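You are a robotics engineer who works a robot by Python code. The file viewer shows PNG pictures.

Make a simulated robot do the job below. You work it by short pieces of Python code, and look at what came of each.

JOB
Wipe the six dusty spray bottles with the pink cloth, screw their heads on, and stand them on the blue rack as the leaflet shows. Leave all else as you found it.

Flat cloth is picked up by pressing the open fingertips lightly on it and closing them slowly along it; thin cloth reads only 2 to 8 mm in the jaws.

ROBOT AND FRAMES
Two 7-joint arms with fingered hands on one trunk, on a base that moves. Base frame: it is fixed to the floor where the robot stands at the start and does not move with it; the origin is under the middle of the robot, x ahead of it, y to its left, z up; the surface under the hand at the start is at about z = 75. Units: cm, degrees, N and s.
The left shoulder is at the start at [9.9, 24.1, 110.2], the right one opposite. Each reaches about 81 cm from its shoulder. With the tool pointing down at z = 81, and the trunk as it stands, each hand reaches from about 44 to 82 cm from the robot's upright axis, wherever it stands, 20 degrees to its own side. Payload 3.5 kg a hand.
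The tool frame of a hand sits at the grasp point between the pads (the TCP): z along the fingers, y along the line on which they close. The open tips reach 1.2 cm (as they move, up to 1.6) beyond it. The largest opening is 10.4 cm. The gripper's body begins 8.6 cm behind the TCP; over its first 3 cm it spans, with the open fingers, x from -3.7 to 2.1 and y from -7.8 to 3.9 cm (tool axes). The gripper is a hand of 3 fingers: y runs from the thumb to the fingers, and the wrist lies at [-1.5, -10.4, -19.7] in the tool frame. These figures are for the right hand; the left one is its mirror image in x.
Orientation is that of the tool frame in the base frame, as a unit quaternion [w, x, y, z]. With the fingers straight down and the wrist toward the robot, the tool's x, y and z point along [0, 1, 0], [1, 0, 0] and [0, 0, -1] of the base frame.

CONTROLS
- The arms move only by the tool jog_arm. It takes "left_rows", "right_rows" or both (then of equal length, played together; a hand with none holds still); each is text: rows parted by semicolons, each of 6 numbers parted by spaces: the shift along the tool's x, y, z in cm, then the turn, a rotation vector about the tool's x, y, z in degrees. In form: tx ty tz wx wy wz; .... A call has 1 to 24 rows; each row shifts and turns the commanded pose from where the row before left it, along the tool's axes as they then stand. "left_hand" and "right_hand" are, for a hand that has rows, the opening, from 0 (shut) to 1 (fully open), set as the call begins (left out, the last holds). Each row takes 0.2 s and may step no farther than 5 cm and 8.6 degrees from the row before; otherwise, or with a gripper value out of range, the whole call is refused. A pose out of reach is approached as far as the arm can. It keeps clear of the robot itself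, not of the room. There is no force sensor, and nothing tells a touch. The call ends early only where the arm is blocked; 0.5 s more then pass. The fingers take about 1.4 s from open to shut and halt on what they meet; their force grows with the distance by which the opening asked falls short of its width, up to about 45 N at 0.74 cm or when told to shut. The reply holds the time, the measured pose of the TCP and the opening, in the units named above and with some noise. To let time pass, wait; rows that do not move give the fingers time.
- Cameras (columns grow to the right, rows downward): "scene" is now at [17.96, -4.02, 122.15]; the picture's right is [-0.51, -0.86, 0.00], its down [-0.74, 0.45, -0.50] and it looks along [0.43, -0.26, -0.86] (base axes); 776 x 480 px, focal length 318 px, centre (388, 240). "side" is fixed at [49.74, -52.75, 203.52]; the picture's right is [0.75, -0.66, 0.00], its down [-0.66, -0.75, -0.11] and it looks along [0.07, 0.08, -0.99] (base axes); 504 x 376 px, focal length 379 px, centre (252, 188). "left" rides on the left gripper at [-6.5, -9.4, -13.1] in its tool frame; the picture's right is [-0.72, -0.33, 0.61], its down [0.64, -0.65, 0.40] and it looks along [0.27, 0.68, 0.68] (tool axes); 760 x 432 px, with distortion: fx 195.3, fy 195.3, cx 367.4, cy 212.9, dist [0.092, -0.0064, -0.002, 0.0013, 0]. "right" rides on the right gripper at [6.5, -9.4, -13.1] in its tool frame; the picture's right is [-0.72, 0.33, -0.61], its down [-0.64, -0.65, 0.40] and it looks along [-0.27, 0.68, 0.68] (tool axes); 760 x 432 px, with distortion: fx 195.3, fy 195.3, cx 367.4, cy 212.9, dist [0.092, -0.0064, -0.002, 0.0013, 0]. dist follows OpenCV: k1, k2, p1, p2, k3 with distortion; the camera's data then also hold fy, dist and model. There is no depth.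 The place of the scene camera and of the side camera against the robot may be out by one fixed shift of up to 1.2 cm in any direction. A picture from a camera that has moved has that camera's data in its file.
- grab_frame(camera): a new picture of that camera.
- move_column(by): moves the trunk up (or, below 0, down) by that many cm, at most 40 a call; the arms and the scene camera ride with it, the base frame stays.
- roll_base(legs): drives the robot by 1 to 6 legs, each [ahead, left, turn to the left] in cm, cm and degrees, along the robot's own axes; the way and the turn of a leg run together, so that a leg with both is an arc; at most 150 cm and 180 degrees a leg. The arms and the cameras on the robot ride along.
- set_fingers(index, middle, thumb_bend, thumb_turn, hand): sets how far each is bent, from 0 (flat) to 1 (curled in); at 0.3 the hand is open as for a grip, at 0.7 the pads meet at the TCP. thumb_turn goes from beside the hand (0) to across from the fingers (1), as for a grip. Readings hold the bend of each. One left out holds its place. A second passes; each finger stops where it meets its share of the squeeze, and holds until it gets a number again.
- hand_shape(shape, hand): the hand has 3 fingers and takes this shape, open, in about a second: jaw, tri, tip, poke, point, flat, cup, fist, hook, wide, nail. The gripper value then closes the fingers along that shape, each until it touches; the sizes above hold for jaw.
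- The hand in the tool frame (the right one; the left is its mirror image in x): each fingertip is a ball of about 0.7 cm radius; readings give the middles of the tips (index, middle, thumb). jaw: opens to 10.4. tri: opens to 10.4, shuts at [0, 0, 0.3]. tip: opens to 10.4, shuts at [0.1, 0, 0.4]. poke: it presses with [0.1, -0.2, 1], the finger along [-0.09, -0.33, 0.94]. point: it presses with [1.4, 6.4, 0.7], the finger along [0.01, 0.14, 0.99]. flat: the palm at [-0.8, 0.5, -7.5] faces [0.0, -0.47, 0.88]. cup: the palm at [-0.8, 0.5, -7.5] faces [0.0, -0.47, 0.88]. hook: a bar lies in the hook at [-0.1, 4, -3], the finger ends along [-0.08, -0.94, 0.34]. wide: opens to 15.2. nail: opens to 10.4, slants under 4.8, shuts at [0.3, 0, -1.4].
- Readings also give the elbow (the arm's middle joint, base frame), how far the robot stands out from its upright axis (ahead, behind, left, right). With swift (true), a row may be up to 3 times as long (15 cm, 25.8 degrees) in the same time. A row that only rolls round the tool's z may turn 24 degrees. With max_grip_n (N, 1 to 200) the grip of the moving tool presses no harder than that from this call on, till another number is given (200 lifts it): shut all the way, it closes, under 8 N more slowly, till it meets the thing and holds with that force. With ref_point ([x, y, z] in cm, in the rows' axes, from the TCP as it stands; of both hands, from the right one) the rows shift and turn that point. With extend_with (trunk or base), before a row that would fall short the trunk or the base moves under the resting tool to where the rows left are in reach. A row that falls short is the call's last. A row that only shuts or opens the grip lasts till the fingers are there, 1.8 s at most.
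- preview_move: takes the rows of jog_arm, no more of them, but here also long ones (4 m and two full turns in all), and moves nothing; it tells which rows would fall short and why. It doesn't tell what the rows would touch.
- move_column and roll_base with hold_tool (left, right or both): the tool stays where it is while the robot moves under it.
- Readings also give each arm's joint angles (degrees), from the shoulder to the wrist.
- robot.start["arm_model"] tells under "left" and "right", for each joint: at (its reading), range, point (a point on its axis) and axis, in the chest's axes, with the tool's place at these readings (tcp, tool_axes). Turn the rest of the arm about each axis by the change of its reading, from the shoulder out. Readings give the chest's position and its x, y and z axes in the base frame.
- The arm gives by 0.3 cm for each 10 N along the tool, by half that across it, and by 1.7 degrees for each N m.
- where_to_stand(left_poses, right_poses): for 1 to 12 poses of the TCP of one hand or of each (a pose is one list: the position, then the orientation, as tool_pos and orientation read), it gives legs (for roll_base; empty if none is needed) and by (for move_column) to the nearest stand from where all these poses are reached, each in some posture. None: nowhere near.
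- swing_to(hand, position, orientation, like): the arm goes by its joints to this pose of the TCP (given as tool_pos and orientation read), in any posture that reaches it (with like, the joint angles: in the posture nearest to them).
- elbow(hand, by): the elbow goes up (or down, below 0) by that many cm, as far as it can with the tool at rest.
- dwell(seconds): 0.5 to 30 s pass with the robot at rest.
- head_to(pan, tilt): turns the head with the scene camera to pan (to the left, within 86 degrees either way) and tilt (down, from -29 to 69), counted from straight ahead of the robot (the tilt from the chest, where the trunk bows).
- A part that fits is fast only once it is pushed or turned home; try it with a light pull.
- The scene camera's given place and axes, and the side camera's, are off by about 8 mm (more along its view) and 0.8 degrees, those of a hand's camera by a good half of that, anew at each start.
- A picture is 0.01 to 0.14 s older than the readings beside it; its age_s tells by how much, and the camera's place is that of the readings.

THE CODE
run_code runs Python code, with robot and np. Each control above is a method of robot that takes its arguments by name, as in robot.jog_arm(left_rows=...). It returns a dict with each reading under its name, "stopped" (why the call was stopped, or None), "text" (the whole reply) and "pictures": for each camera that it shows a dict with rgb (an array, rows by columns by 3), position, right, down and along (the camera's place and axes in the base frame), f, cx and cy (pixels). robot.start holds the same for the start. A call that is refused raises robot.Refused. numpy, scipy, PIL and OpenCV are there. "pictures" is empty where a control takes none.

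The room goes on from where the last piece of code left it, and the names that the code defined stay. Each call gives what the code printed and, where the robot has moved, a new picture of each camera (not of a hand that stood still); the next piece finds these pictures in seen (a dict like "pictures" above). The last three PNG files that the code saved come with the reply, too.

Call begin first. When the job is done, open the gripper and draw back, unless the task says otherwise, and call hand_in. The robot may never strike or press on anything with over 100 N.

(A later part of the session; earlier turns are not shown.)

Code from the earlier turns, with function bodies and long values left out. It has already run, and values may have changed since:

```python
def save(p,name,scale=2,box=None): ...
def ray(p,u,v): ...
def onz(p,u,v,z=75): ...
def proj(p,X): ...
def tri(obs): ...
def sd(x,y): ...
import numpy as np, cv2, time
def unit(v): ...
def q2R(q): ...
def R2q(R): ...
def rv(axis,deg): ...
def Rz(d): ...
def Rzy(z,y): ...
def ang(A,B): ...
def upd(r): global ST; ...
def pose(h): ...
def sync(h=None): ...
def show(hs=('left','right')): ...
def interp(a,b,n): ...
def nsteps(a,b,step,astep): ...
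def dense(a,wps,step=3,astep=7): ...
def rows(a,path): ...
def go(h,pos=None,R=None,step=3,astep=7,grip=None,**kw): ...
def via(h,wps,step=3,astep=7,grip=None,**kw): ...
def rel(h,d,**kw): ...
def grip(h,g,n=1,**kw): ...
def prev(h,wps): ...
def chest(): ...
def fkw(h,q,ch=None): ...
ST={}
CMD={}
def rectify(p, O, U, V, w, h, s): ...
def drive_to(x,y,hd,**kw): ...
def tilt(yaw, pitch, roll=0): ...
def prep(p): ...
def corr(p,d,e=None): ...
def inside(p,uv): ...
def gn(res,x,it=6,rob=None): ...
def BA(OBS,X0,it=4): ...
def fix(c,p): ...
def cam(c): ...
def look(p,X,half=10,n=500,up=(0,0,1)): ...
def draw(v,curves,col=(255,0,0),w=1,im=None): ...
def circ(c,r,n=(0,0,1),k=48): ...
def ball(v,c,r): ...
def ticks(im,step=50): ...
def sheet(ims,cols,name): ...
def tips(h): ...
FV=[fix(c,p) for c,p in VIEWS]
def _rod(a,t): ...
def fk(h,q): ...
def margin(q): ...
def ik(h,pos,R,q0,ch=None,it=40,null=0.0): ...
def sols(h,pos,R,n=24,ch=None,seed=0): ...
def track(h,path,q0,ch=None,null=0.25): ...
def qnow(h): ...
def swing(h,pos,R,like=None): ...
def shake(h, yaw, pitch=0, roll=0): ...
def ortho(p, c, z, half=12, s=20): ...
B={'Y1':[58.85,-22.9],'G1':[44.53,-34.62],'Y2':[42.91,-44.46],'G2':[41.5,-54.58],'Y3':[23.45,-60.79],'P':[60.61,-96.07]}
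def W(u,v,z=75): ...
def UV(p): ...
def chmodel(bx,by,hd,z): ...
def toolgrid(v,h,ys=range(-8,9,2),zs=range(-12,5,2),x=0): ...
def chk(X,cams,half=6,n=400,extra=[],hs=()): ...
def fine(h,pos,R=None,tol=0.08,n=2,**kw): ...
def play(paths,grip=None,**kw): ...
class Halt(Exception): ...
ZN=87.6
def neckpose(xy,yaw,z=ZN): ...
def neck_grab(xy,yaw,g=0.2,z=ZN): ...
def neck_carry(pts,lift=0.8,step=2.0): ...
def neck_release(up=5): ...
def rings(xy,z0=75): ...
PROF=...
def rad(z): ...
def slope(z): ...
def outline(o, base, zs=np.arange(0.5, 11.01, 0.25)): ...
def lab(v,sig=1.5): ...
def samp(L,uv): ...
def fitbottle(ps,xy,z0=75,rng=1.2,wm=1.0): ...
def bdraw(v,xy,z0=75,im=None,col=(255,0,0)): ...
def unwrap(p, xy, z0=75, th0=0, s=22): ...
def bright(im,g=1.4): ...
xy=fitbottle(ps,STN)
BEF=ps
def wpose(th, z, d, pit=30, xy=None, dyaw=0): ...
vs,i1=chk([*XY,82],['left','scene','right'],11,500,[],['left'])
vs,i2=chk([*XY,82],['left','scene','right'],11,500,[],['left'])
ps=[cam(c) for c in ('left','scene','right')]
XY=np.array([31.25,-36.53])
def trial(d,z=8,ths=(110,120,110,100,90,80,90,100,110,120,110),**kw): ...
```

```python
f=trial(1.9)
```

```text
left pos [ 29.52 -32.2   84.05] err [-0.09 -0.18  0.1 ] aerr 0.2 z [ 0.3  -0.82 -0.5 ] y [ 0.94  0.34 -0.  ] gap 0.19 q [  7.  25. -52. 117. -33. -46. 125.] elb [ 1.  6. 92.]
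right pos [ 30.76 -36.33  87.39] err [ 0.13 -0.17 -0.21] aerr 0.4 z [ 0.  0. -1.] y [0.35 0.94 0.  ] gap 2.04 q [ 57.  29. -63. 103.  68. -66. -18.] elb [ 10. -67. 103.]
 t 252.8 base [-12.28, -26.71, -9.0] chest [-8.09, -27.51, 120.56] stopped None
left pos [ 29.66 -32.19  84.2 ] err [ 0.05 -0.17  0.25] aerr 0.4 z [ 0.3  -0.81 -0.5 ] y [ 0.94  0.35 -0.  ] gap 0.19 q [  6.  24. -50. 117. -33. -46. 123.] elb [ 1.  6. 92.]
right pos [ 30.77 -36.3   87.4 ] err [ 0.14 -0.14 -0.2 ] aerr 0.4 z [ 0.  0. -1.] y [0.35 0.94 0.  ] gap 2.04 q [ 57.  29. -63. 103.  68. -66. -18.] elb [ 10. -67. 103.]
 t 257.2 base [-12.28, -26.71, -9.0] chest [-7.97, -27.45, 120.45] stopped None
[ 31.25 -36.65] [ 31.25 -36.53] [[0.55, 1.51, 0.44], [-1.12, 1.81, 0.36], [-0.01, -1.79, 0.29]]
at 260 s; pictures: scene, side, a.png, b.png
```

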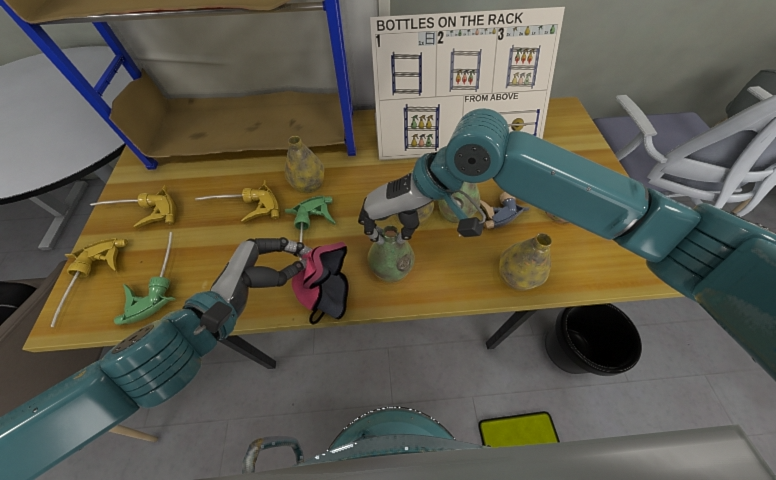

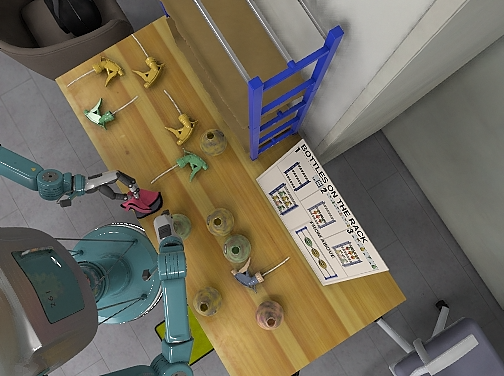

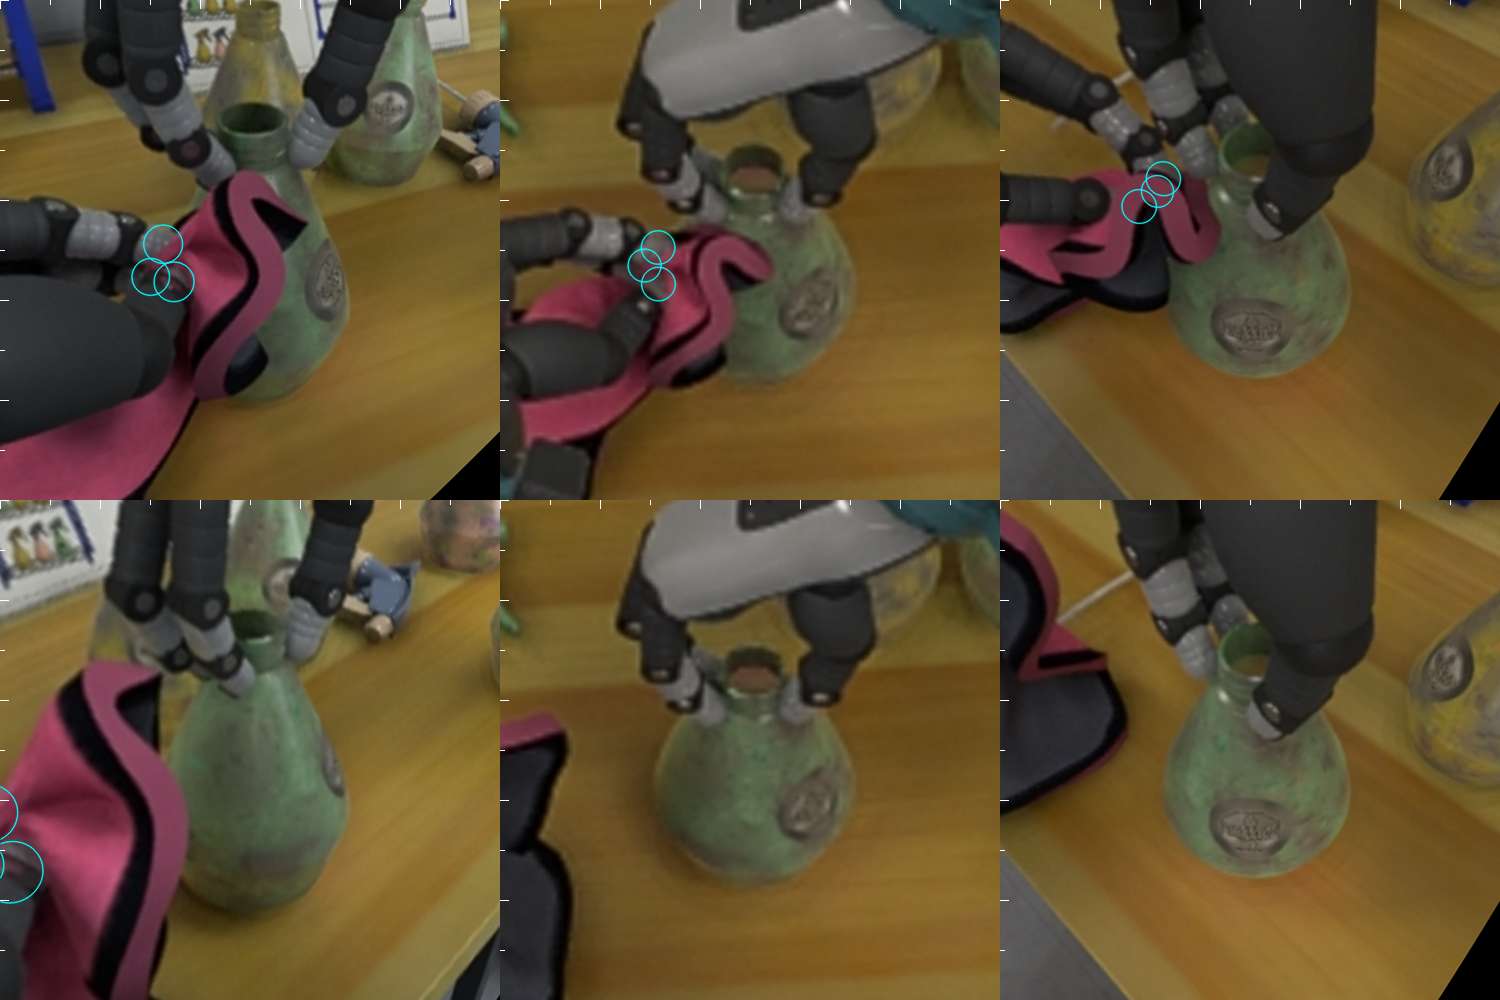

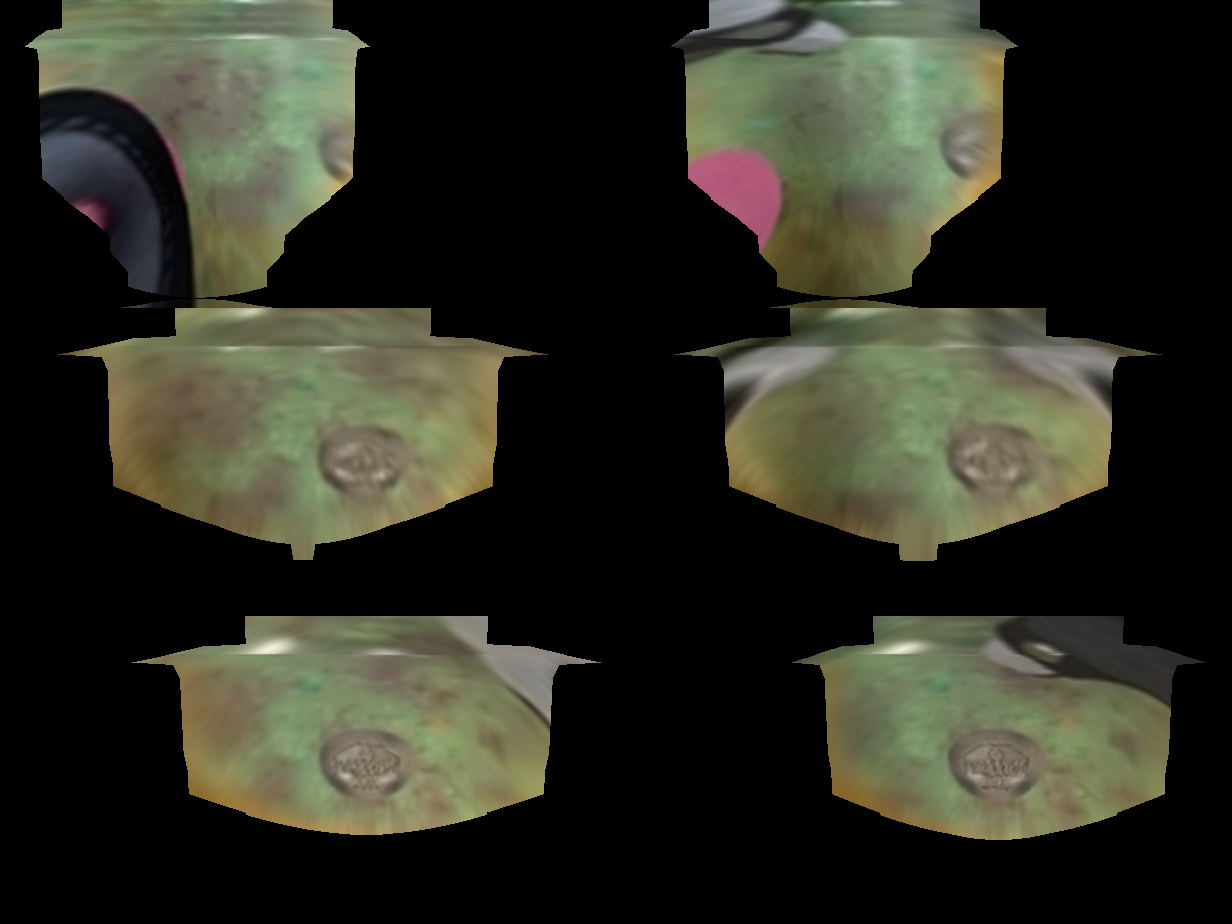

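```python
t0=time.time(); s0=ST['time']
XY=f.copy()
f=trial(1.7,ths=(110,)+(120,110,100,90,80,70,80,90,100,110)*2)
print(time.time()-t0,ST['time']-s0)
```

```text
left pos [ 29.61 -32.4   83.94] err [-0.06 -0.09  0.09] aerr 0.4 z [ 0.3  -0.81 -0.5 ] y [0.94 0.34 0.01] gap 0.19 q [  6.  23. -50. 116. -33. -45. 123.] elb [ 1.  5. 92.]
right pos [ 30.89 -36.43  87.39] err [ 0.26 -0.27 -0.21] aerr 0.4 z [ 0.  0. -1.] y [0.35 0.94 0.  ] gap 2.05 q [ 57.  29. -63. 103.  68. -66. -18.] elb [ 10. -67. 103.]
 t 265.3 base [-12.28, -26.71, -9.0] chest [-8.0, -27.46, 120.48] stopped None
left pos [ 29.77 -32.43  84.1 ] err [ 0.1  -0.12  0.25] aerr 0.5 z [ 0.3  -0.81 -0.5 ] y [0.94 0.35 0.  ] gap 0.18 q [  3.  20. -46. 117. -31. -44. 116.] elb [-1.  4. 91.]
right pos [ 30.82 -36.24  87.45] err [ 0.19 -0.08 -0.15] aerr 0.4 z [-0.  0. -1.] y [ 0.35  0.94 -0.  ] gap 2.2 q [ 57.  29. -63. 103.  68. -66. -18.] elb [ 10. -67. 103.]
 t 274.2 base [-12.28, -26.72, -9.0] chest [-7.94, -27.45, 120.44] stopped None
[ 31.64 -37.91] [ 31.25 -36.65] [[0.63, 1.7, 0.39], [-1.12, 1.81, 0.36], [0.05, -1.78, 0.31]]
129.79905462265015 16.69999999999999
at 277 s; pictures: scene, left, side, a.png, b.png
```

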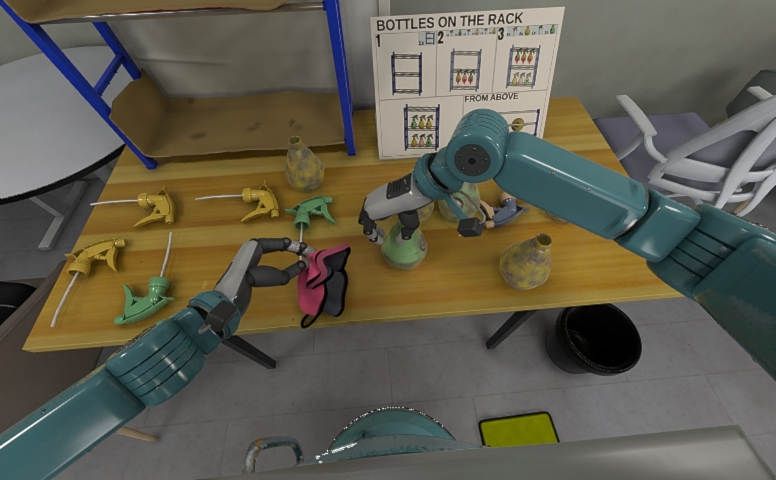

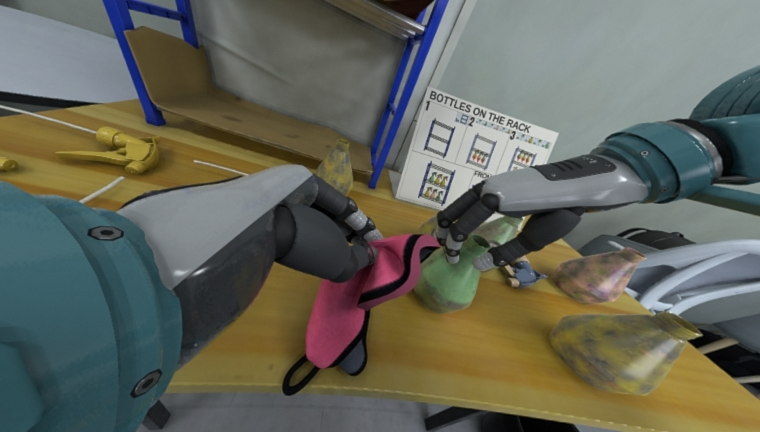

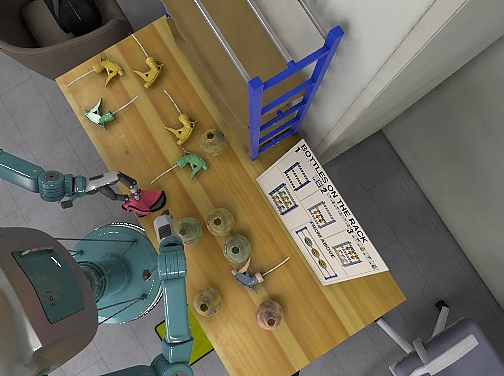

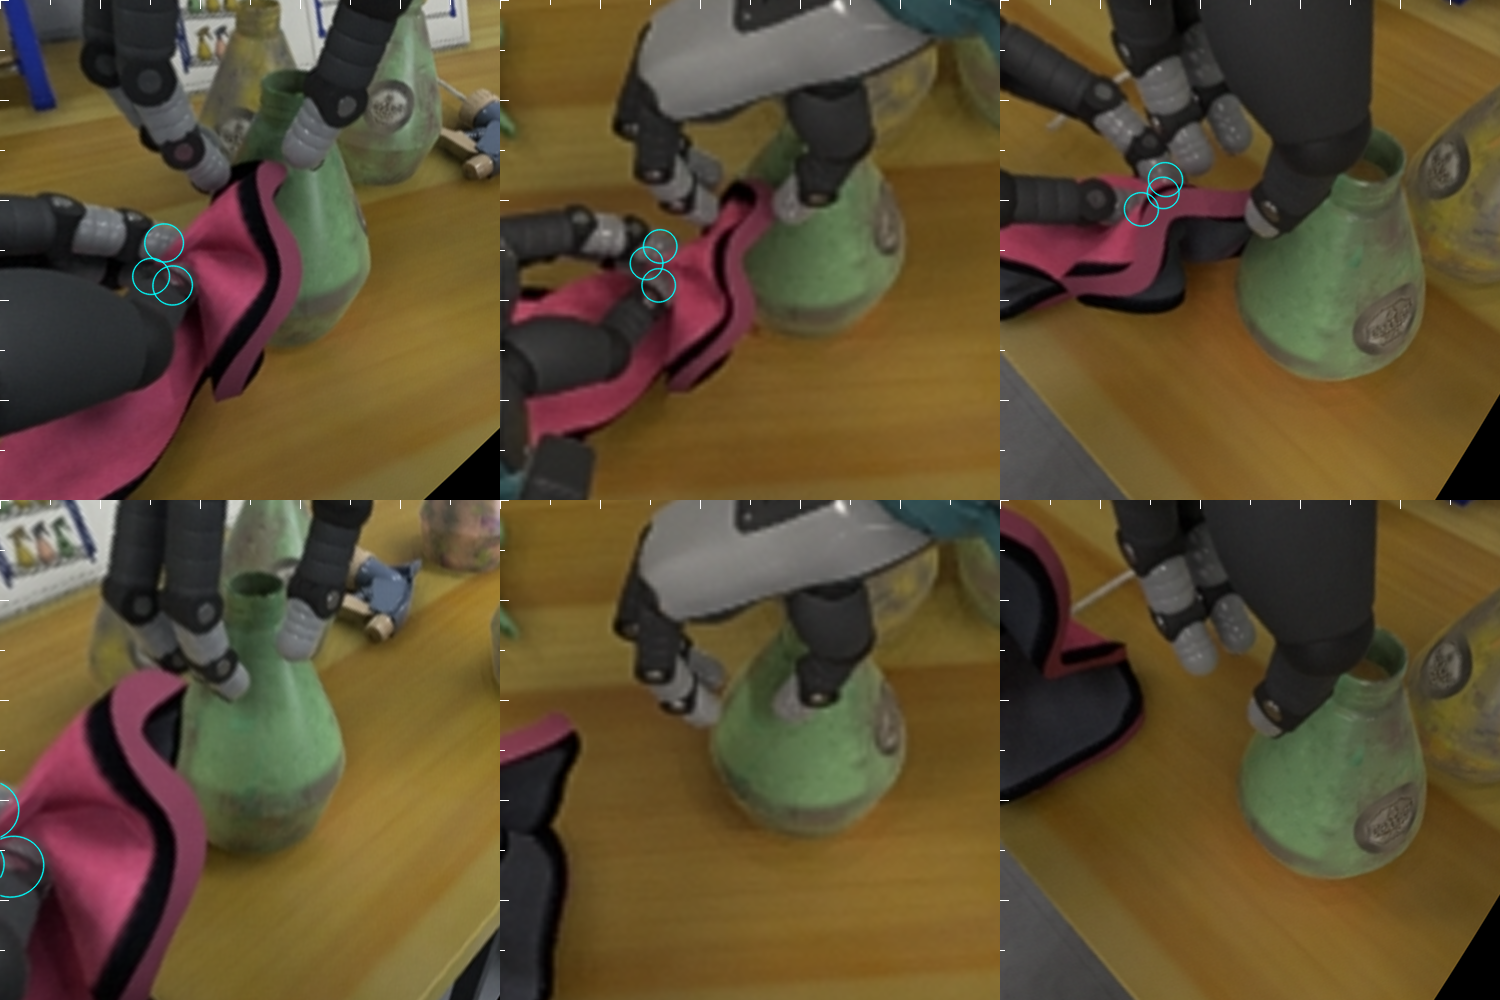

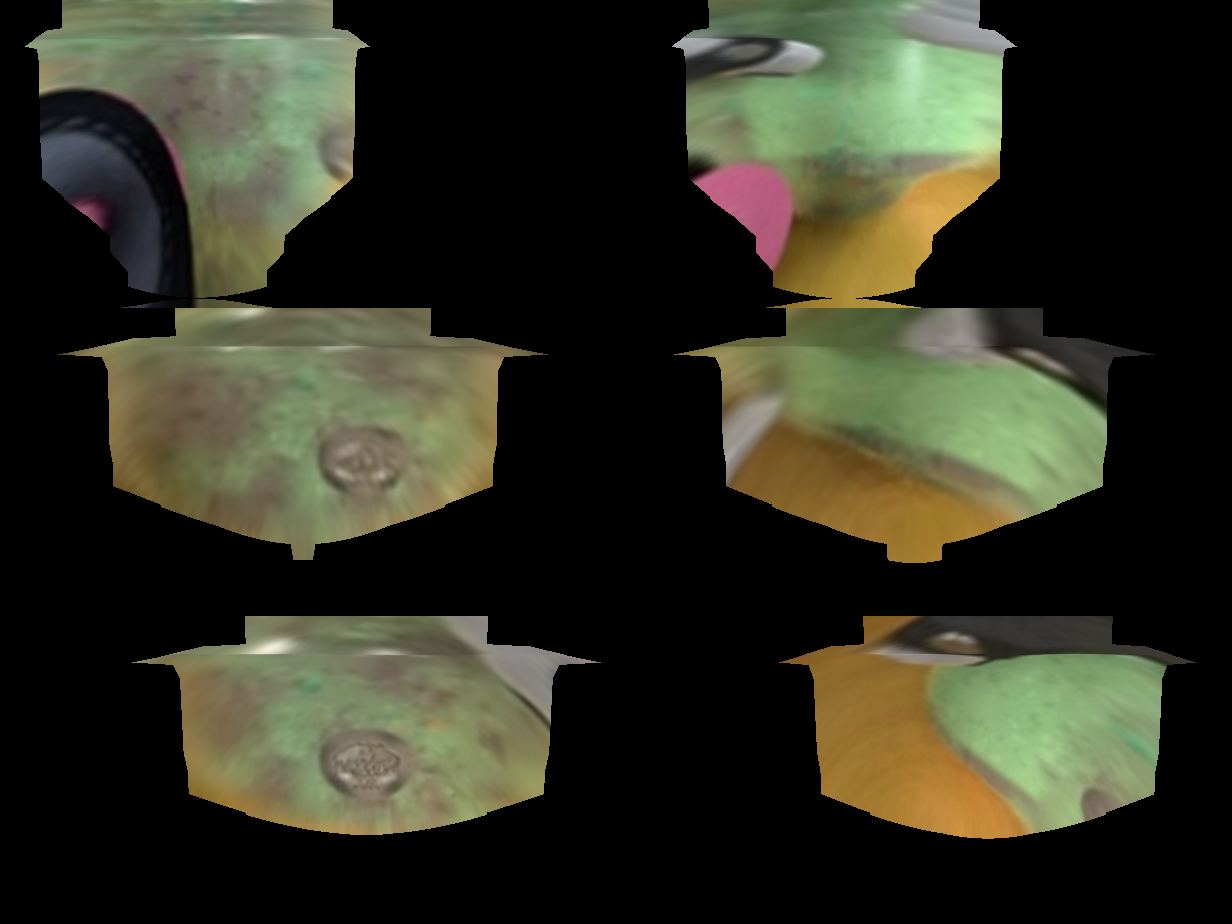

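```python
t0=time.time(); s0=ST['time']
rel('right',[0,0,4],grip=0.085)
ps=[cam(c) for c in ('left','scene','right')]
XY=fitbottle(ps,[33.3,-38.8],rng=2.5); print(XY,UV(XY),ST['right_fingertips'],ST['right_finger_gap'])
def inpose(xy,yaw,depth=1.0,r=1.15,lean=10):
    # thumb inside the mouth; r: TCP's distance from the axis toward the fingers
    R=tilt(yaw,-lean); f=Rz(yaw)@np.array([1.,0,0])
    return np.array([xy[0],xy[1],88.3-depth+0.35])+r*f+0.1*R[:,0],R
p,R=inpose(XY,70,depth=-1.2,r=1.25); print(prev('right',[(p,R)]))
fine('right',p,R); show('right'); print(tips('right')-[*XY,88.3])
vs,ims=chk([*XY,88.3],['left','scene','right'],4,450,[circ([*XY,88.3],1.27)],['right']); sheet(ims,3,'a.png')
print(time.time()-t0,ST['time']-s0)
```

```text
[ 33.14 -39.71] [70.31 12.57] [[0.56, 0.7, 0.13], [-1.16, 1.04, 0.27], [0.08, -0.47, 0.03]] 1.46
every row is in reach
right fingertips at the last pose, as now bent (base frame): [[33.4, -37.4, 89.2], [35.0, -38.0, 89.2], [33.2, -39.6, 89.8]]
right pos [ 33.33 -38.56  89.78] err [ 0.07 -0.3  -0.05] aerr 0.2 z [-0.06 -0.16 -0.98] y [ 0.34  0.92 -0.17] gap 1.0 q [ 66.  24. -64.  94.  70. -77. -18.] elb [ 13. -65. 106.]
 t 282.7 base [-12.28, -26.71, -9.0] chest [-7.98, -27.46, 120.46] stopped None
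[[-0.02  2.21  0.92]
 [ 1.53  1.72  0.9 ]
 [-0.14 -0.06  1.41]]
51.07629370689392 6.699999999999989
at 283 s; pictures: scene, right, side, a.png
```

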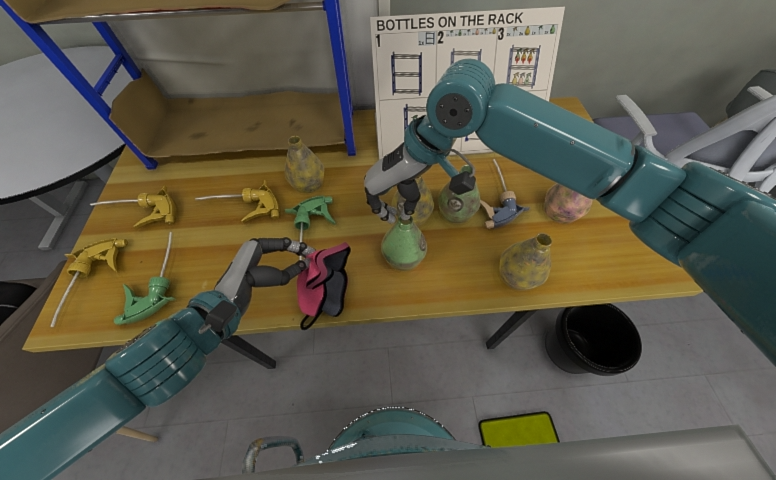

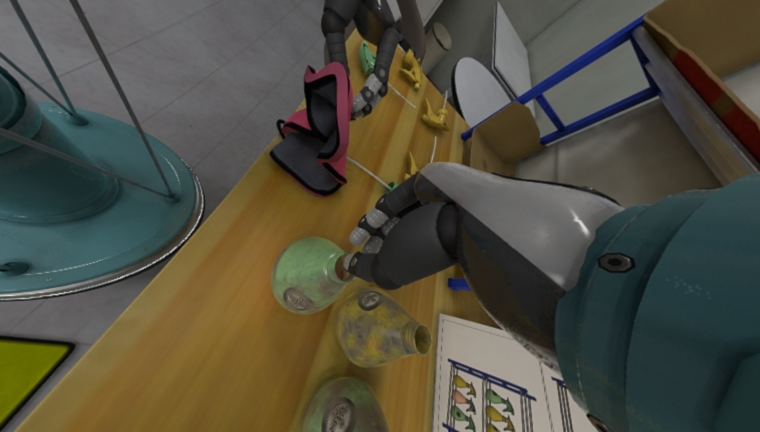

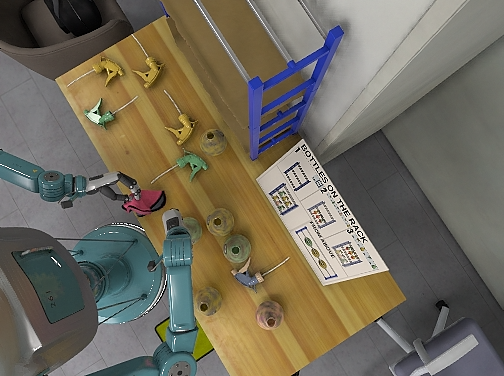

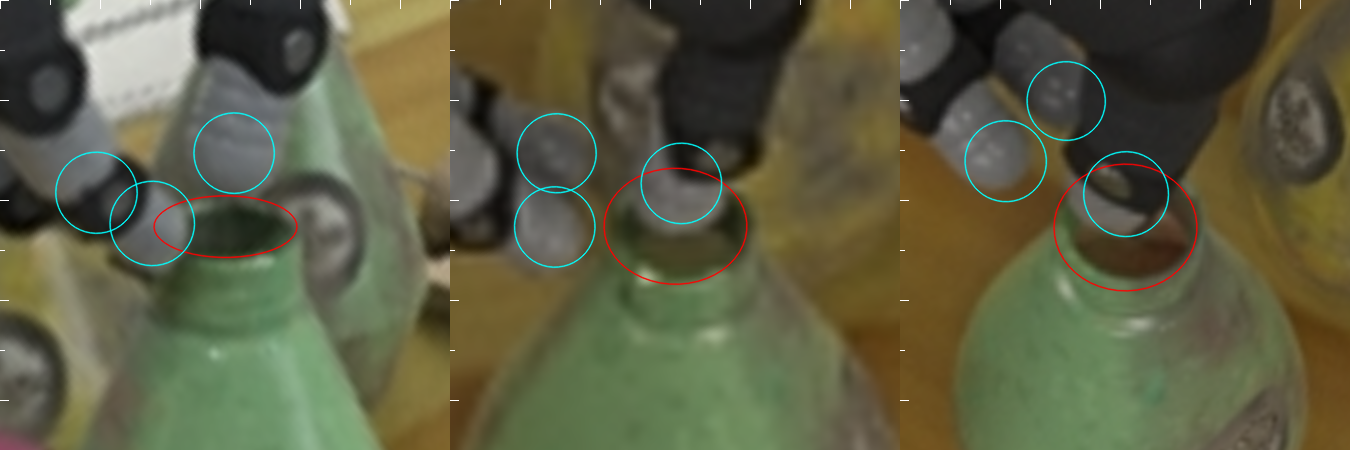

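```python
yaw=70; R=tilt(yaw,-4); fdir=Rz(yaw)@np.array([1.,0,0])
def thumb_to(h,X,R=None,**kw):
    R=CMD[h][1] if R is None else R
    t=np.array(ST[h+'_fingertips'][2]); off=CMD[h][0]-pose(h)[0]
    return go(h,np.asarray(X)-R@t+off,R,**kw)
thumb_to('right',np.array([*XY,89.1])+0.15*fdir,R); print(tips('right')-[*XY,88.3])
thumb_to('right',np.array([*XY,87.35])+0.2*fdir,R,step=0.6); print(tips('right')-[*XY,88.3]); show('right')
vs,ims=chk([*XY,87],['left','scene','right'],5,450,[circ([*XY,88.3],1.27)],['right'])
grip('right',0.0,max_grip_n=15); print(tips('right')-[*XY,88.3],ST['right_finger_gap'],ST['right_fingertips'])
vs,i2=chk([*XY,87],['left','scene','right'],5,450,[circ([*XY,88.3],1.27)],['right']); sheet(ims+i2,3,'a.png')
```

```text
[[ 0.05  2.63  0.48]
 [ 1.6   2.14  0.47]
 [-0.09  0.32  0.74]]
[[ 0.36  2.39 -1.1 ]
 [ 1.91  1.9  -1.1 ]
 [ 0.23  0.08 -0.83]]
right pos [ 33.69 -38.43  87.67] err [ 0.1  -0.23 -0.  ] aerr 0.4 z [-0.03 -0.07 -1.  ] y [ 0.34  0.94 -0.08] gap 1.0 q [ 61.  26. -63.  94.  70. -70. -23.] elb [ 12. -66. 105.]
 t 287.0 base [-12.28, -26.71, -9.0] chest [-7.97, -27.47, 120.46] stopped None
[[ 0.21  1.97 -0.95]
 [ 1.77  1.5  -0.97]
 [ 0.28  0.72 -0.79]] 0.13 [[0.55, 0.54, 0.33], [-1.08, 0.63, 0.34], [0.06, -0.62, 0.26]]
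at 289 s; pictures: scene, right, side, a.png
```

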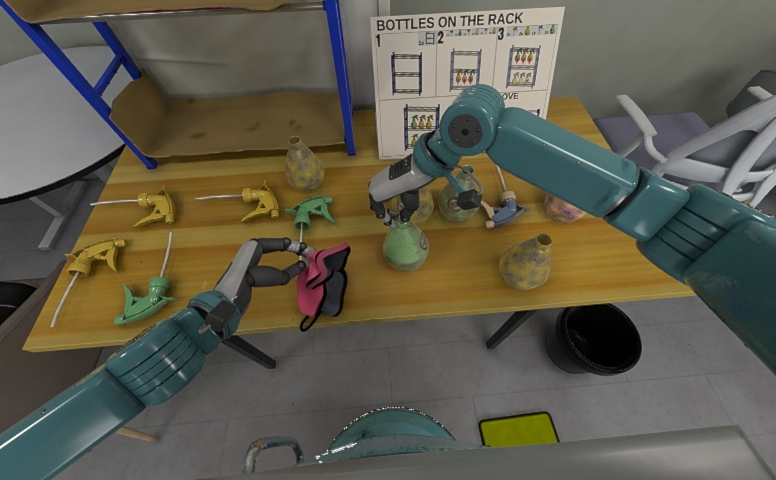

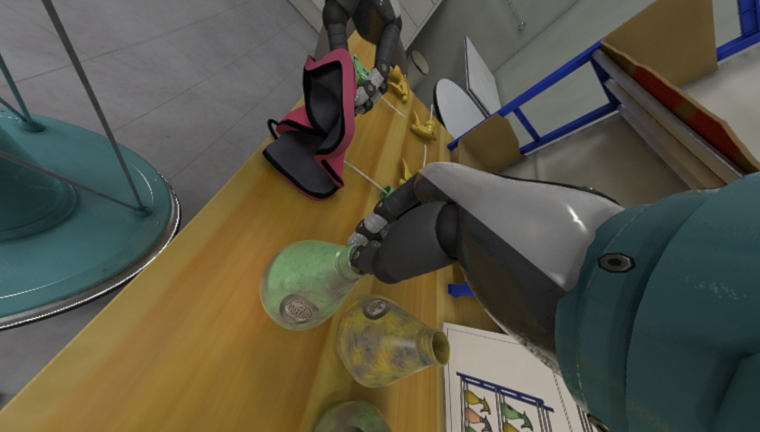

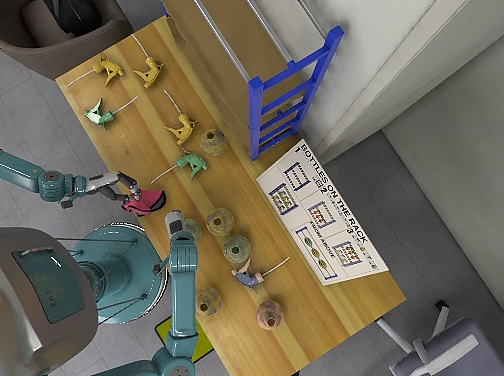

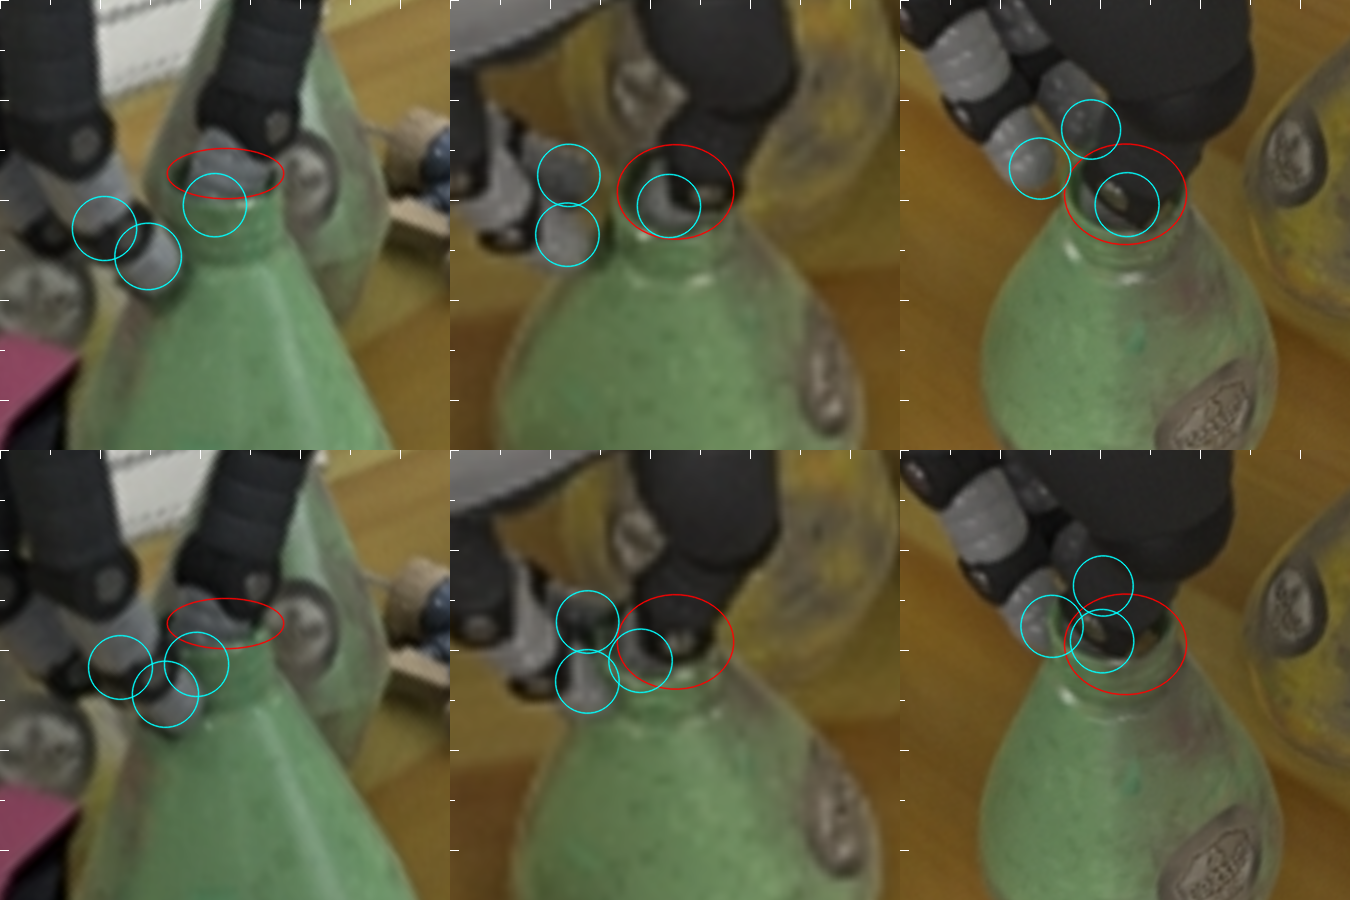

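```python
src5=r'''
def axR(a):
    a=unit(a); v=np.cross([0,0,1.],a); s=np.linalg.norm(v)
    return np.eye(3) if s<1e-9 else _rod(v/s,np.arctan2(s,a[2]))
def bcurves(v,base,ax):
    Rb=axR(ax); P,N=outline(Rb.T@(v['position']-base),np.zeros(3)); n=len(P)//2
    P=base+P@Rb.T
    return [P[:n],P[n:],circ(base+13.3*unit(ax),1.27,ax),circ(base+11.7*unit(ax),1.35,ax)]
def fitpose(ps,base,ax=(0,0,1),sig=(0.5,0.3,4),wm=0.3,seed=0,fixz=False):
    base=np.array(base,float); ax=unit(ax); Rb=axR(ax); data=[]; mid=base+6*ax
    t=np.linspace(0,2*np.pi,30,endpoint=False); rim=np.stack([np.cos(t),np.sin(t),0*t],1)
    for p in ps:
        v=look(p,mid,10,400); L=lab(v); P,N=outline(Rb.T@(v['position']-base),np.zeros(3),np.arange(0.5,11.3,0.2)); N/=np.linalg.norm(N,axis=1)[:,None]
        data.append((v,L,P,N))
    def T(x,P):
        Q=(P-[0,0,6])@Rb.T; w=np.radians(x[:,3:5])@Rb[:,:2].T
        return mid+x[:,None,:3]+Q[None]+np.cross(w[:,None,:],Q[None])
    def score(x):
        s=0
        for v,L,P,N in data:
            a=samp(L,proj(v,T(x,P+0.15*N)))-samp(L,proj(v,T(x,P-0.15*N))); s=s+np.minimum(np.linalg.norm(a,axis=-1),14).mean(1)
            if wm:
                a=samp(L,proj(v,T(x,rim*1.2+[0,0,13.3])))-samp(L,proj(v,T(x,rim*0.9+[0,0,13.3]))); s=s+wm*np.clip(a[...,0],-10,25).mean(1)*0.5
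        return s
    rng=np.random.default_rng(seed); m=np.zeros(5); S=np.diag(np.array([sig[0],sig[0],1e-4 if fixz else sig[1],sig[2],sig[2]])**2)
    for it in range(9):
        x=rng.multivariate_normal(m,S,700 if it==0 else 250); s=score(x); e=x[np.argsort(-s)[:25]]
        S=((e-m).T@(e-m))/len(e)+1e-7*np.eye(5); m=e.mean(0)
    b=T(m[None],np.array([[0,0,0.],[0,0,13.3]]))[0]
    return b[0],unit(b[1]-b[0])
def bshow(ps,base,ax,name='a.png',n=450,half=9,extra=[]):
    vs=[look(p,base+6.5*np.array(ax),half,n) for p in ps]
    sheet([draw(v,bcurves(v,base,ax)) for v in vs]+extra,len(ps),name)
def cams3(): return [cam(c) for c in ('left','scene','right')]
'''
open('lib5.py','w').write(src5); exec(src5)
ps=cams3(); t0=time.time()
for sd_ in (0,1):
    b,a=fitpose(ps,[*XY,75],seed=sd_); print(b,a,np.degrees(np.arccos(a[2])),b+13.3*a)
print(time.time()-t0)
bshow(ps,b,a)
```

```text
[ 32.59 -40.54  75.38] [0.05 0.1  0.99] 6.58672257365806 [ 33.27 -39.18  88.59]
[ 32.58 -40.55  75.38] [0.05 0.1  0.99] 6.655586940612156 [ 33.27 -39.17  88.59]
1.355309247970581
at 291 s; pictures: a.png
```

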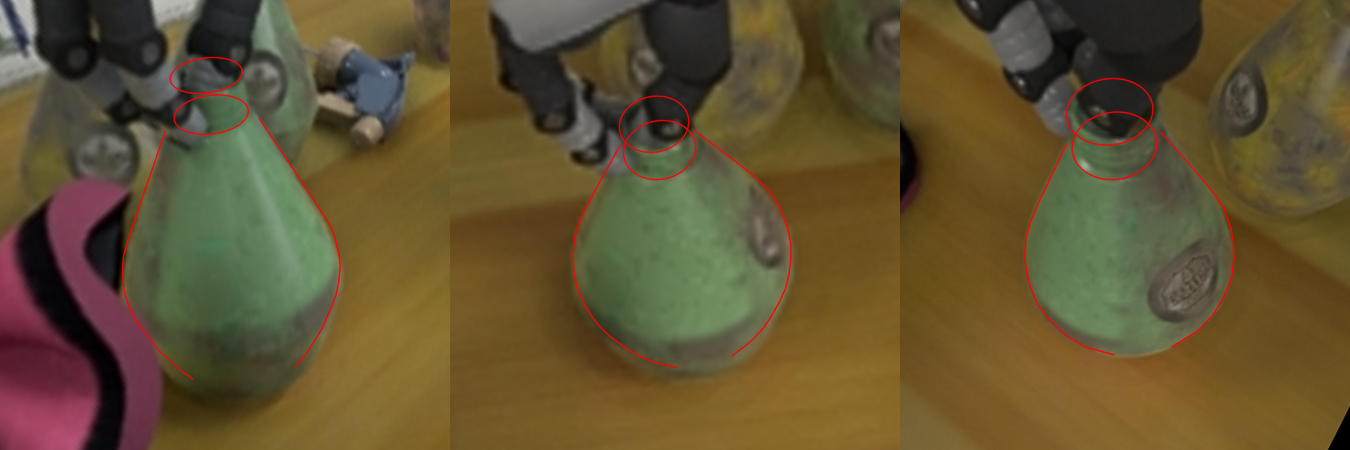

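```python
def inhand(b,a):
    p,R=pose('right'); return R.T@(b-p),R.T@a
HB,HA=inhand(b,a); print(HB,HA)
def hold(xy,yaw,z=75.0):
    # tool pose that has the held bottle upright with its base at xy,z
    R=tilt(yaw,0); R=axR(R@HA).T@R
    return np.array([xy[0],xy[1],z])-R@HB,R
STN=W(70,10.5)[:2]
t0=time.time(); s0=ST['time']
ys=list(range(70,171,10))
print(prev('right',[hold(STN,70,75.5)]+[hold(STN,y,75.5) for y in (100,130,170,130,90,50,20)]))
via('right',[hold(b+6*a,70,75.6),hold(STN,70,75.6)],step=1.5)
ps=cams3(); b1,a1=fitpose(ps,[*STN,75.6]); print(b1,a1,inhand(b1,a1),ST['right_fingertips'])
via('right',[hold(STN,y,75.6) for y in np.arange(78,161,8)],astep=8.5); show('right')
ps2=cams3(); b2,a2=fitpose(ps2,[*STN,75.6]); print(b2,a2,inhand(b2,a2),ST['right_fingertips'])
vs=[look(p,b1+6.5*a1,9,450) for p in ps]
bshow(ps2,b2,a2,extra=[draw(v,bcurves(v,b1,a1)) for v in vs])
print(time.time()-t0,ST['time']-s0)
```

```text
[ 0.32 -1.46 12.48] [-0.01  0.04 -1.  ]
every row is in reach
right fingertips at the last pose, as now bent (base frame): [[32.4, -38.2, 87.7], [33.0, -39.9, 87.7], [31.6, -39.2, 87.7]]
[ 31.21 -39.7   75.48] [-0.    0.01  1.  ] (array([ 0.11, -2.05, 12.55]), array([-0.02,  0.05, -1.  ])) [[0.69, 0.5, 0.35], [-1.03, 0.46, 0.27], [0.06, -0.62, 0.26]]
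right pos [ 30.42 -38.64  88.06] err [ 0.11 -0.05 -0.08] aerr 0.3 z [-0.03  0.03 -1.  ] y [-0.92  0.38  0.04] gap 0.0 q [  77.    8.  -78.   58.  104. -104. -115.] elb [ 18. -57. 110.]
 t 297.9 base [-12.28, -26.71, -9.0] chest [-7.99, -27.45, 120.5] stopped None
[ 31.72 -39.24  75.16] [-0.01  0.03  1.  ] (array([ 0.22, -1.94, 12.84]), array([-0.04,  0.06, -1.  ])) [[0.73, 0.58, 0.36], [-1.03, 0.46, 0.27], [0.06, -0.62, 0.26]]
56.961472034454346 9.299999999999955
at 298 s; pictures: scene, right, side, a.png
```

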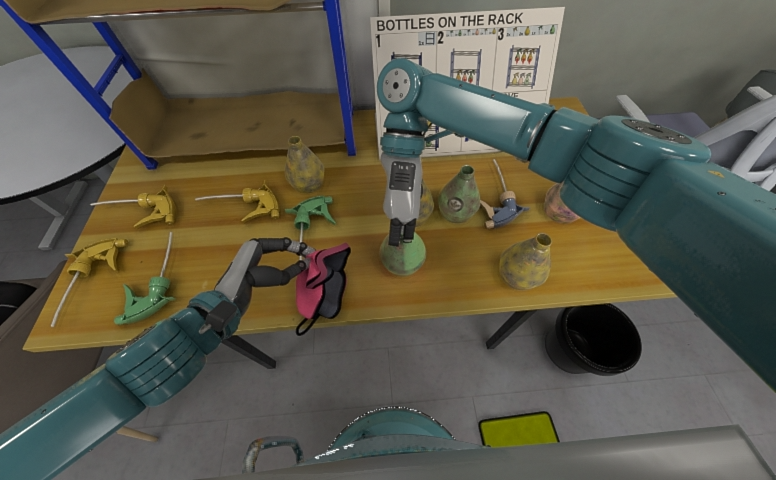

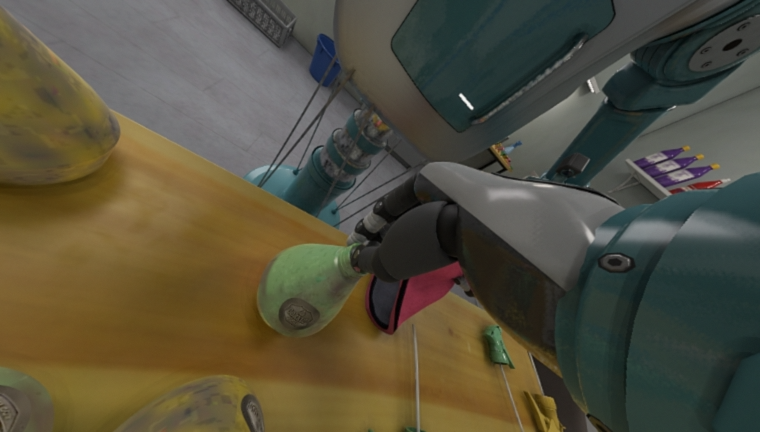

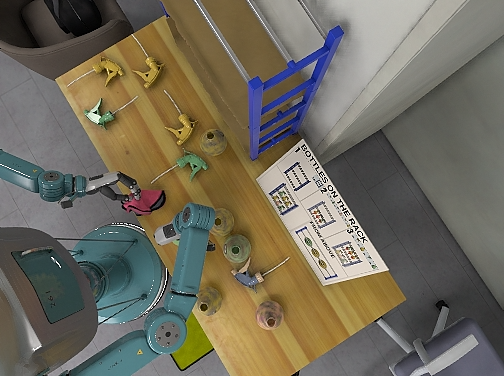

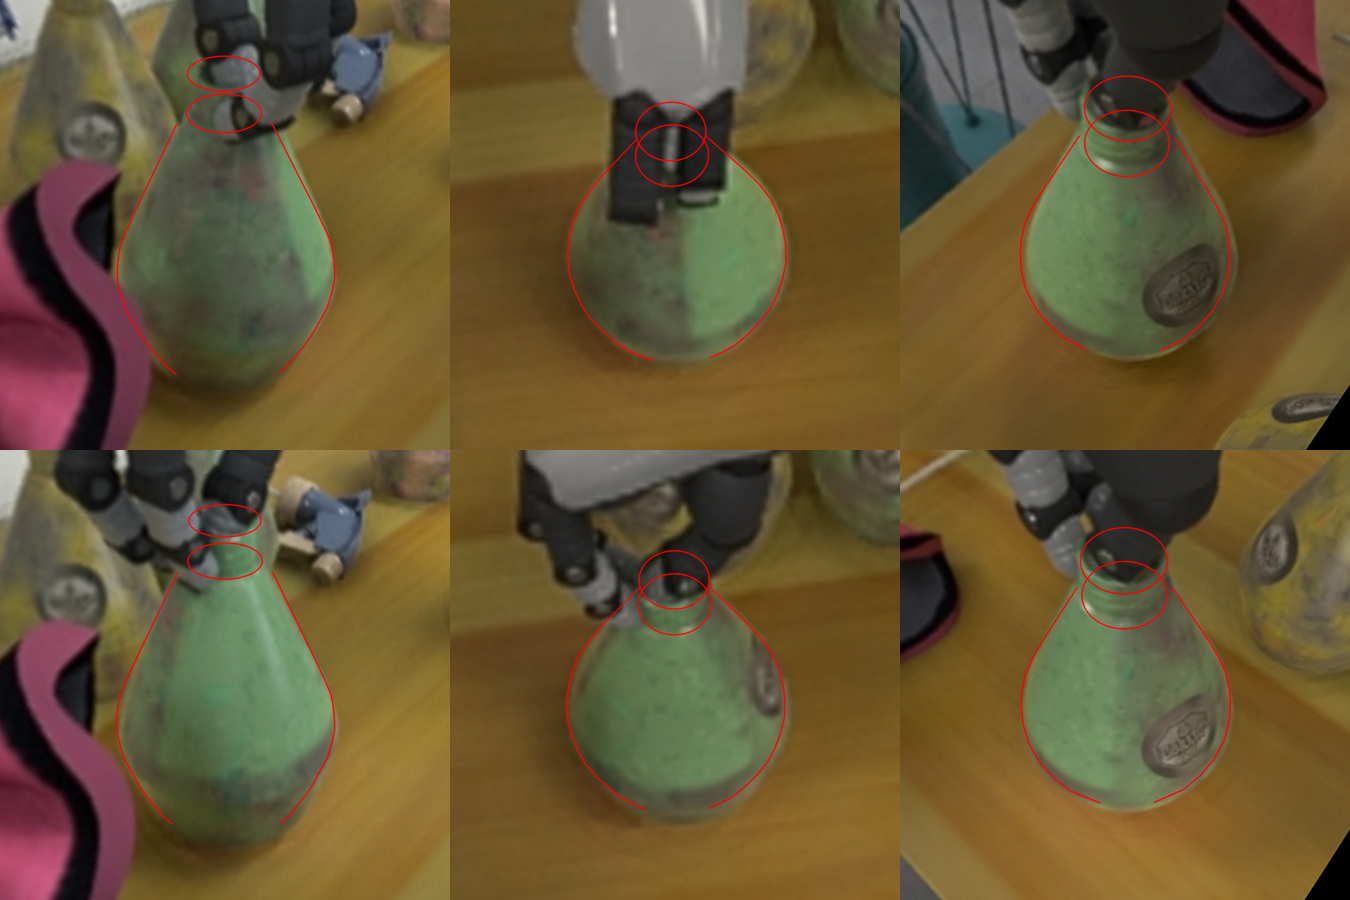

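```python
sets=[(p,xy) for p in BEF]+[(FV[i],B['G2']) for i in (0,2,3,21,22,19,17)]+[(FV[i],B['G1']) for i in (0,1,2,3,10,13)]
dat=[]
for p,c in sets:
    base=np.array([c[0],c[1],75.]); v=look(p,base+[0,0,6],9,450); dat.append((v,lab(v),base))
zk=np.array([0,0.6,1.5,2.5,3.5,4.3,5.2,6.5,8,9.5,11,11.6])
r0=rad(zk)
def setprof(r):
    global PROF
    PROF=np.array(list(zip(zk,r))+[[11.7,1.27],[13.3,1.27]])
def sc(r):
    setprof(r); s=0
    for v,L,base in dat:
        P,N=outline(v['position'],base,np.arange(0.1,11.3,0.15)); N/=np.linalg.norm(N,axis=1)[:,None]
        a=samp(L,proj(v,base+P+0.12*N))-samp(L,proj(v,base+P-0.12*N)); s+=np.minimum(np.linalg.norm(a[:,1:],axis=-1),14).mean()
    return s/len(dat)-3*np.sum(np.diff(np.diff(r)/np.diff(zk)).clip(0)**2)
rng=np.random.default_rng(0); m=r0.copy(); sg=np.full(len(zk),0.15)
for it in range(10):
    xs=m+sg*rng.standard_normal((80,len(zk))); s=np.array([sc(x) for x in xs]); e=xs[np.argsort(-s)[:12]]; m=e.mean(0); sg=0.6*sg+0.4*e.std(0)
print(r0,sc(r0)); print(m,sc(m))
sheet([bdraw(d[0],d[2]) for d in dat[:8]],4,'a.png')
```

```text
[2.9  3.34 3.73 4.11 4.42 4.52 4.38 3.82 3.15 2.48 1.8  1.5 ] 6.4110798835754395
[2.61 3.69 3.98 4.19 4.41 4.58 4.32 3.8  3.16 2.5  1.91 1.65] 7.136405521860402
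at 298 s; pictures: a.png
```

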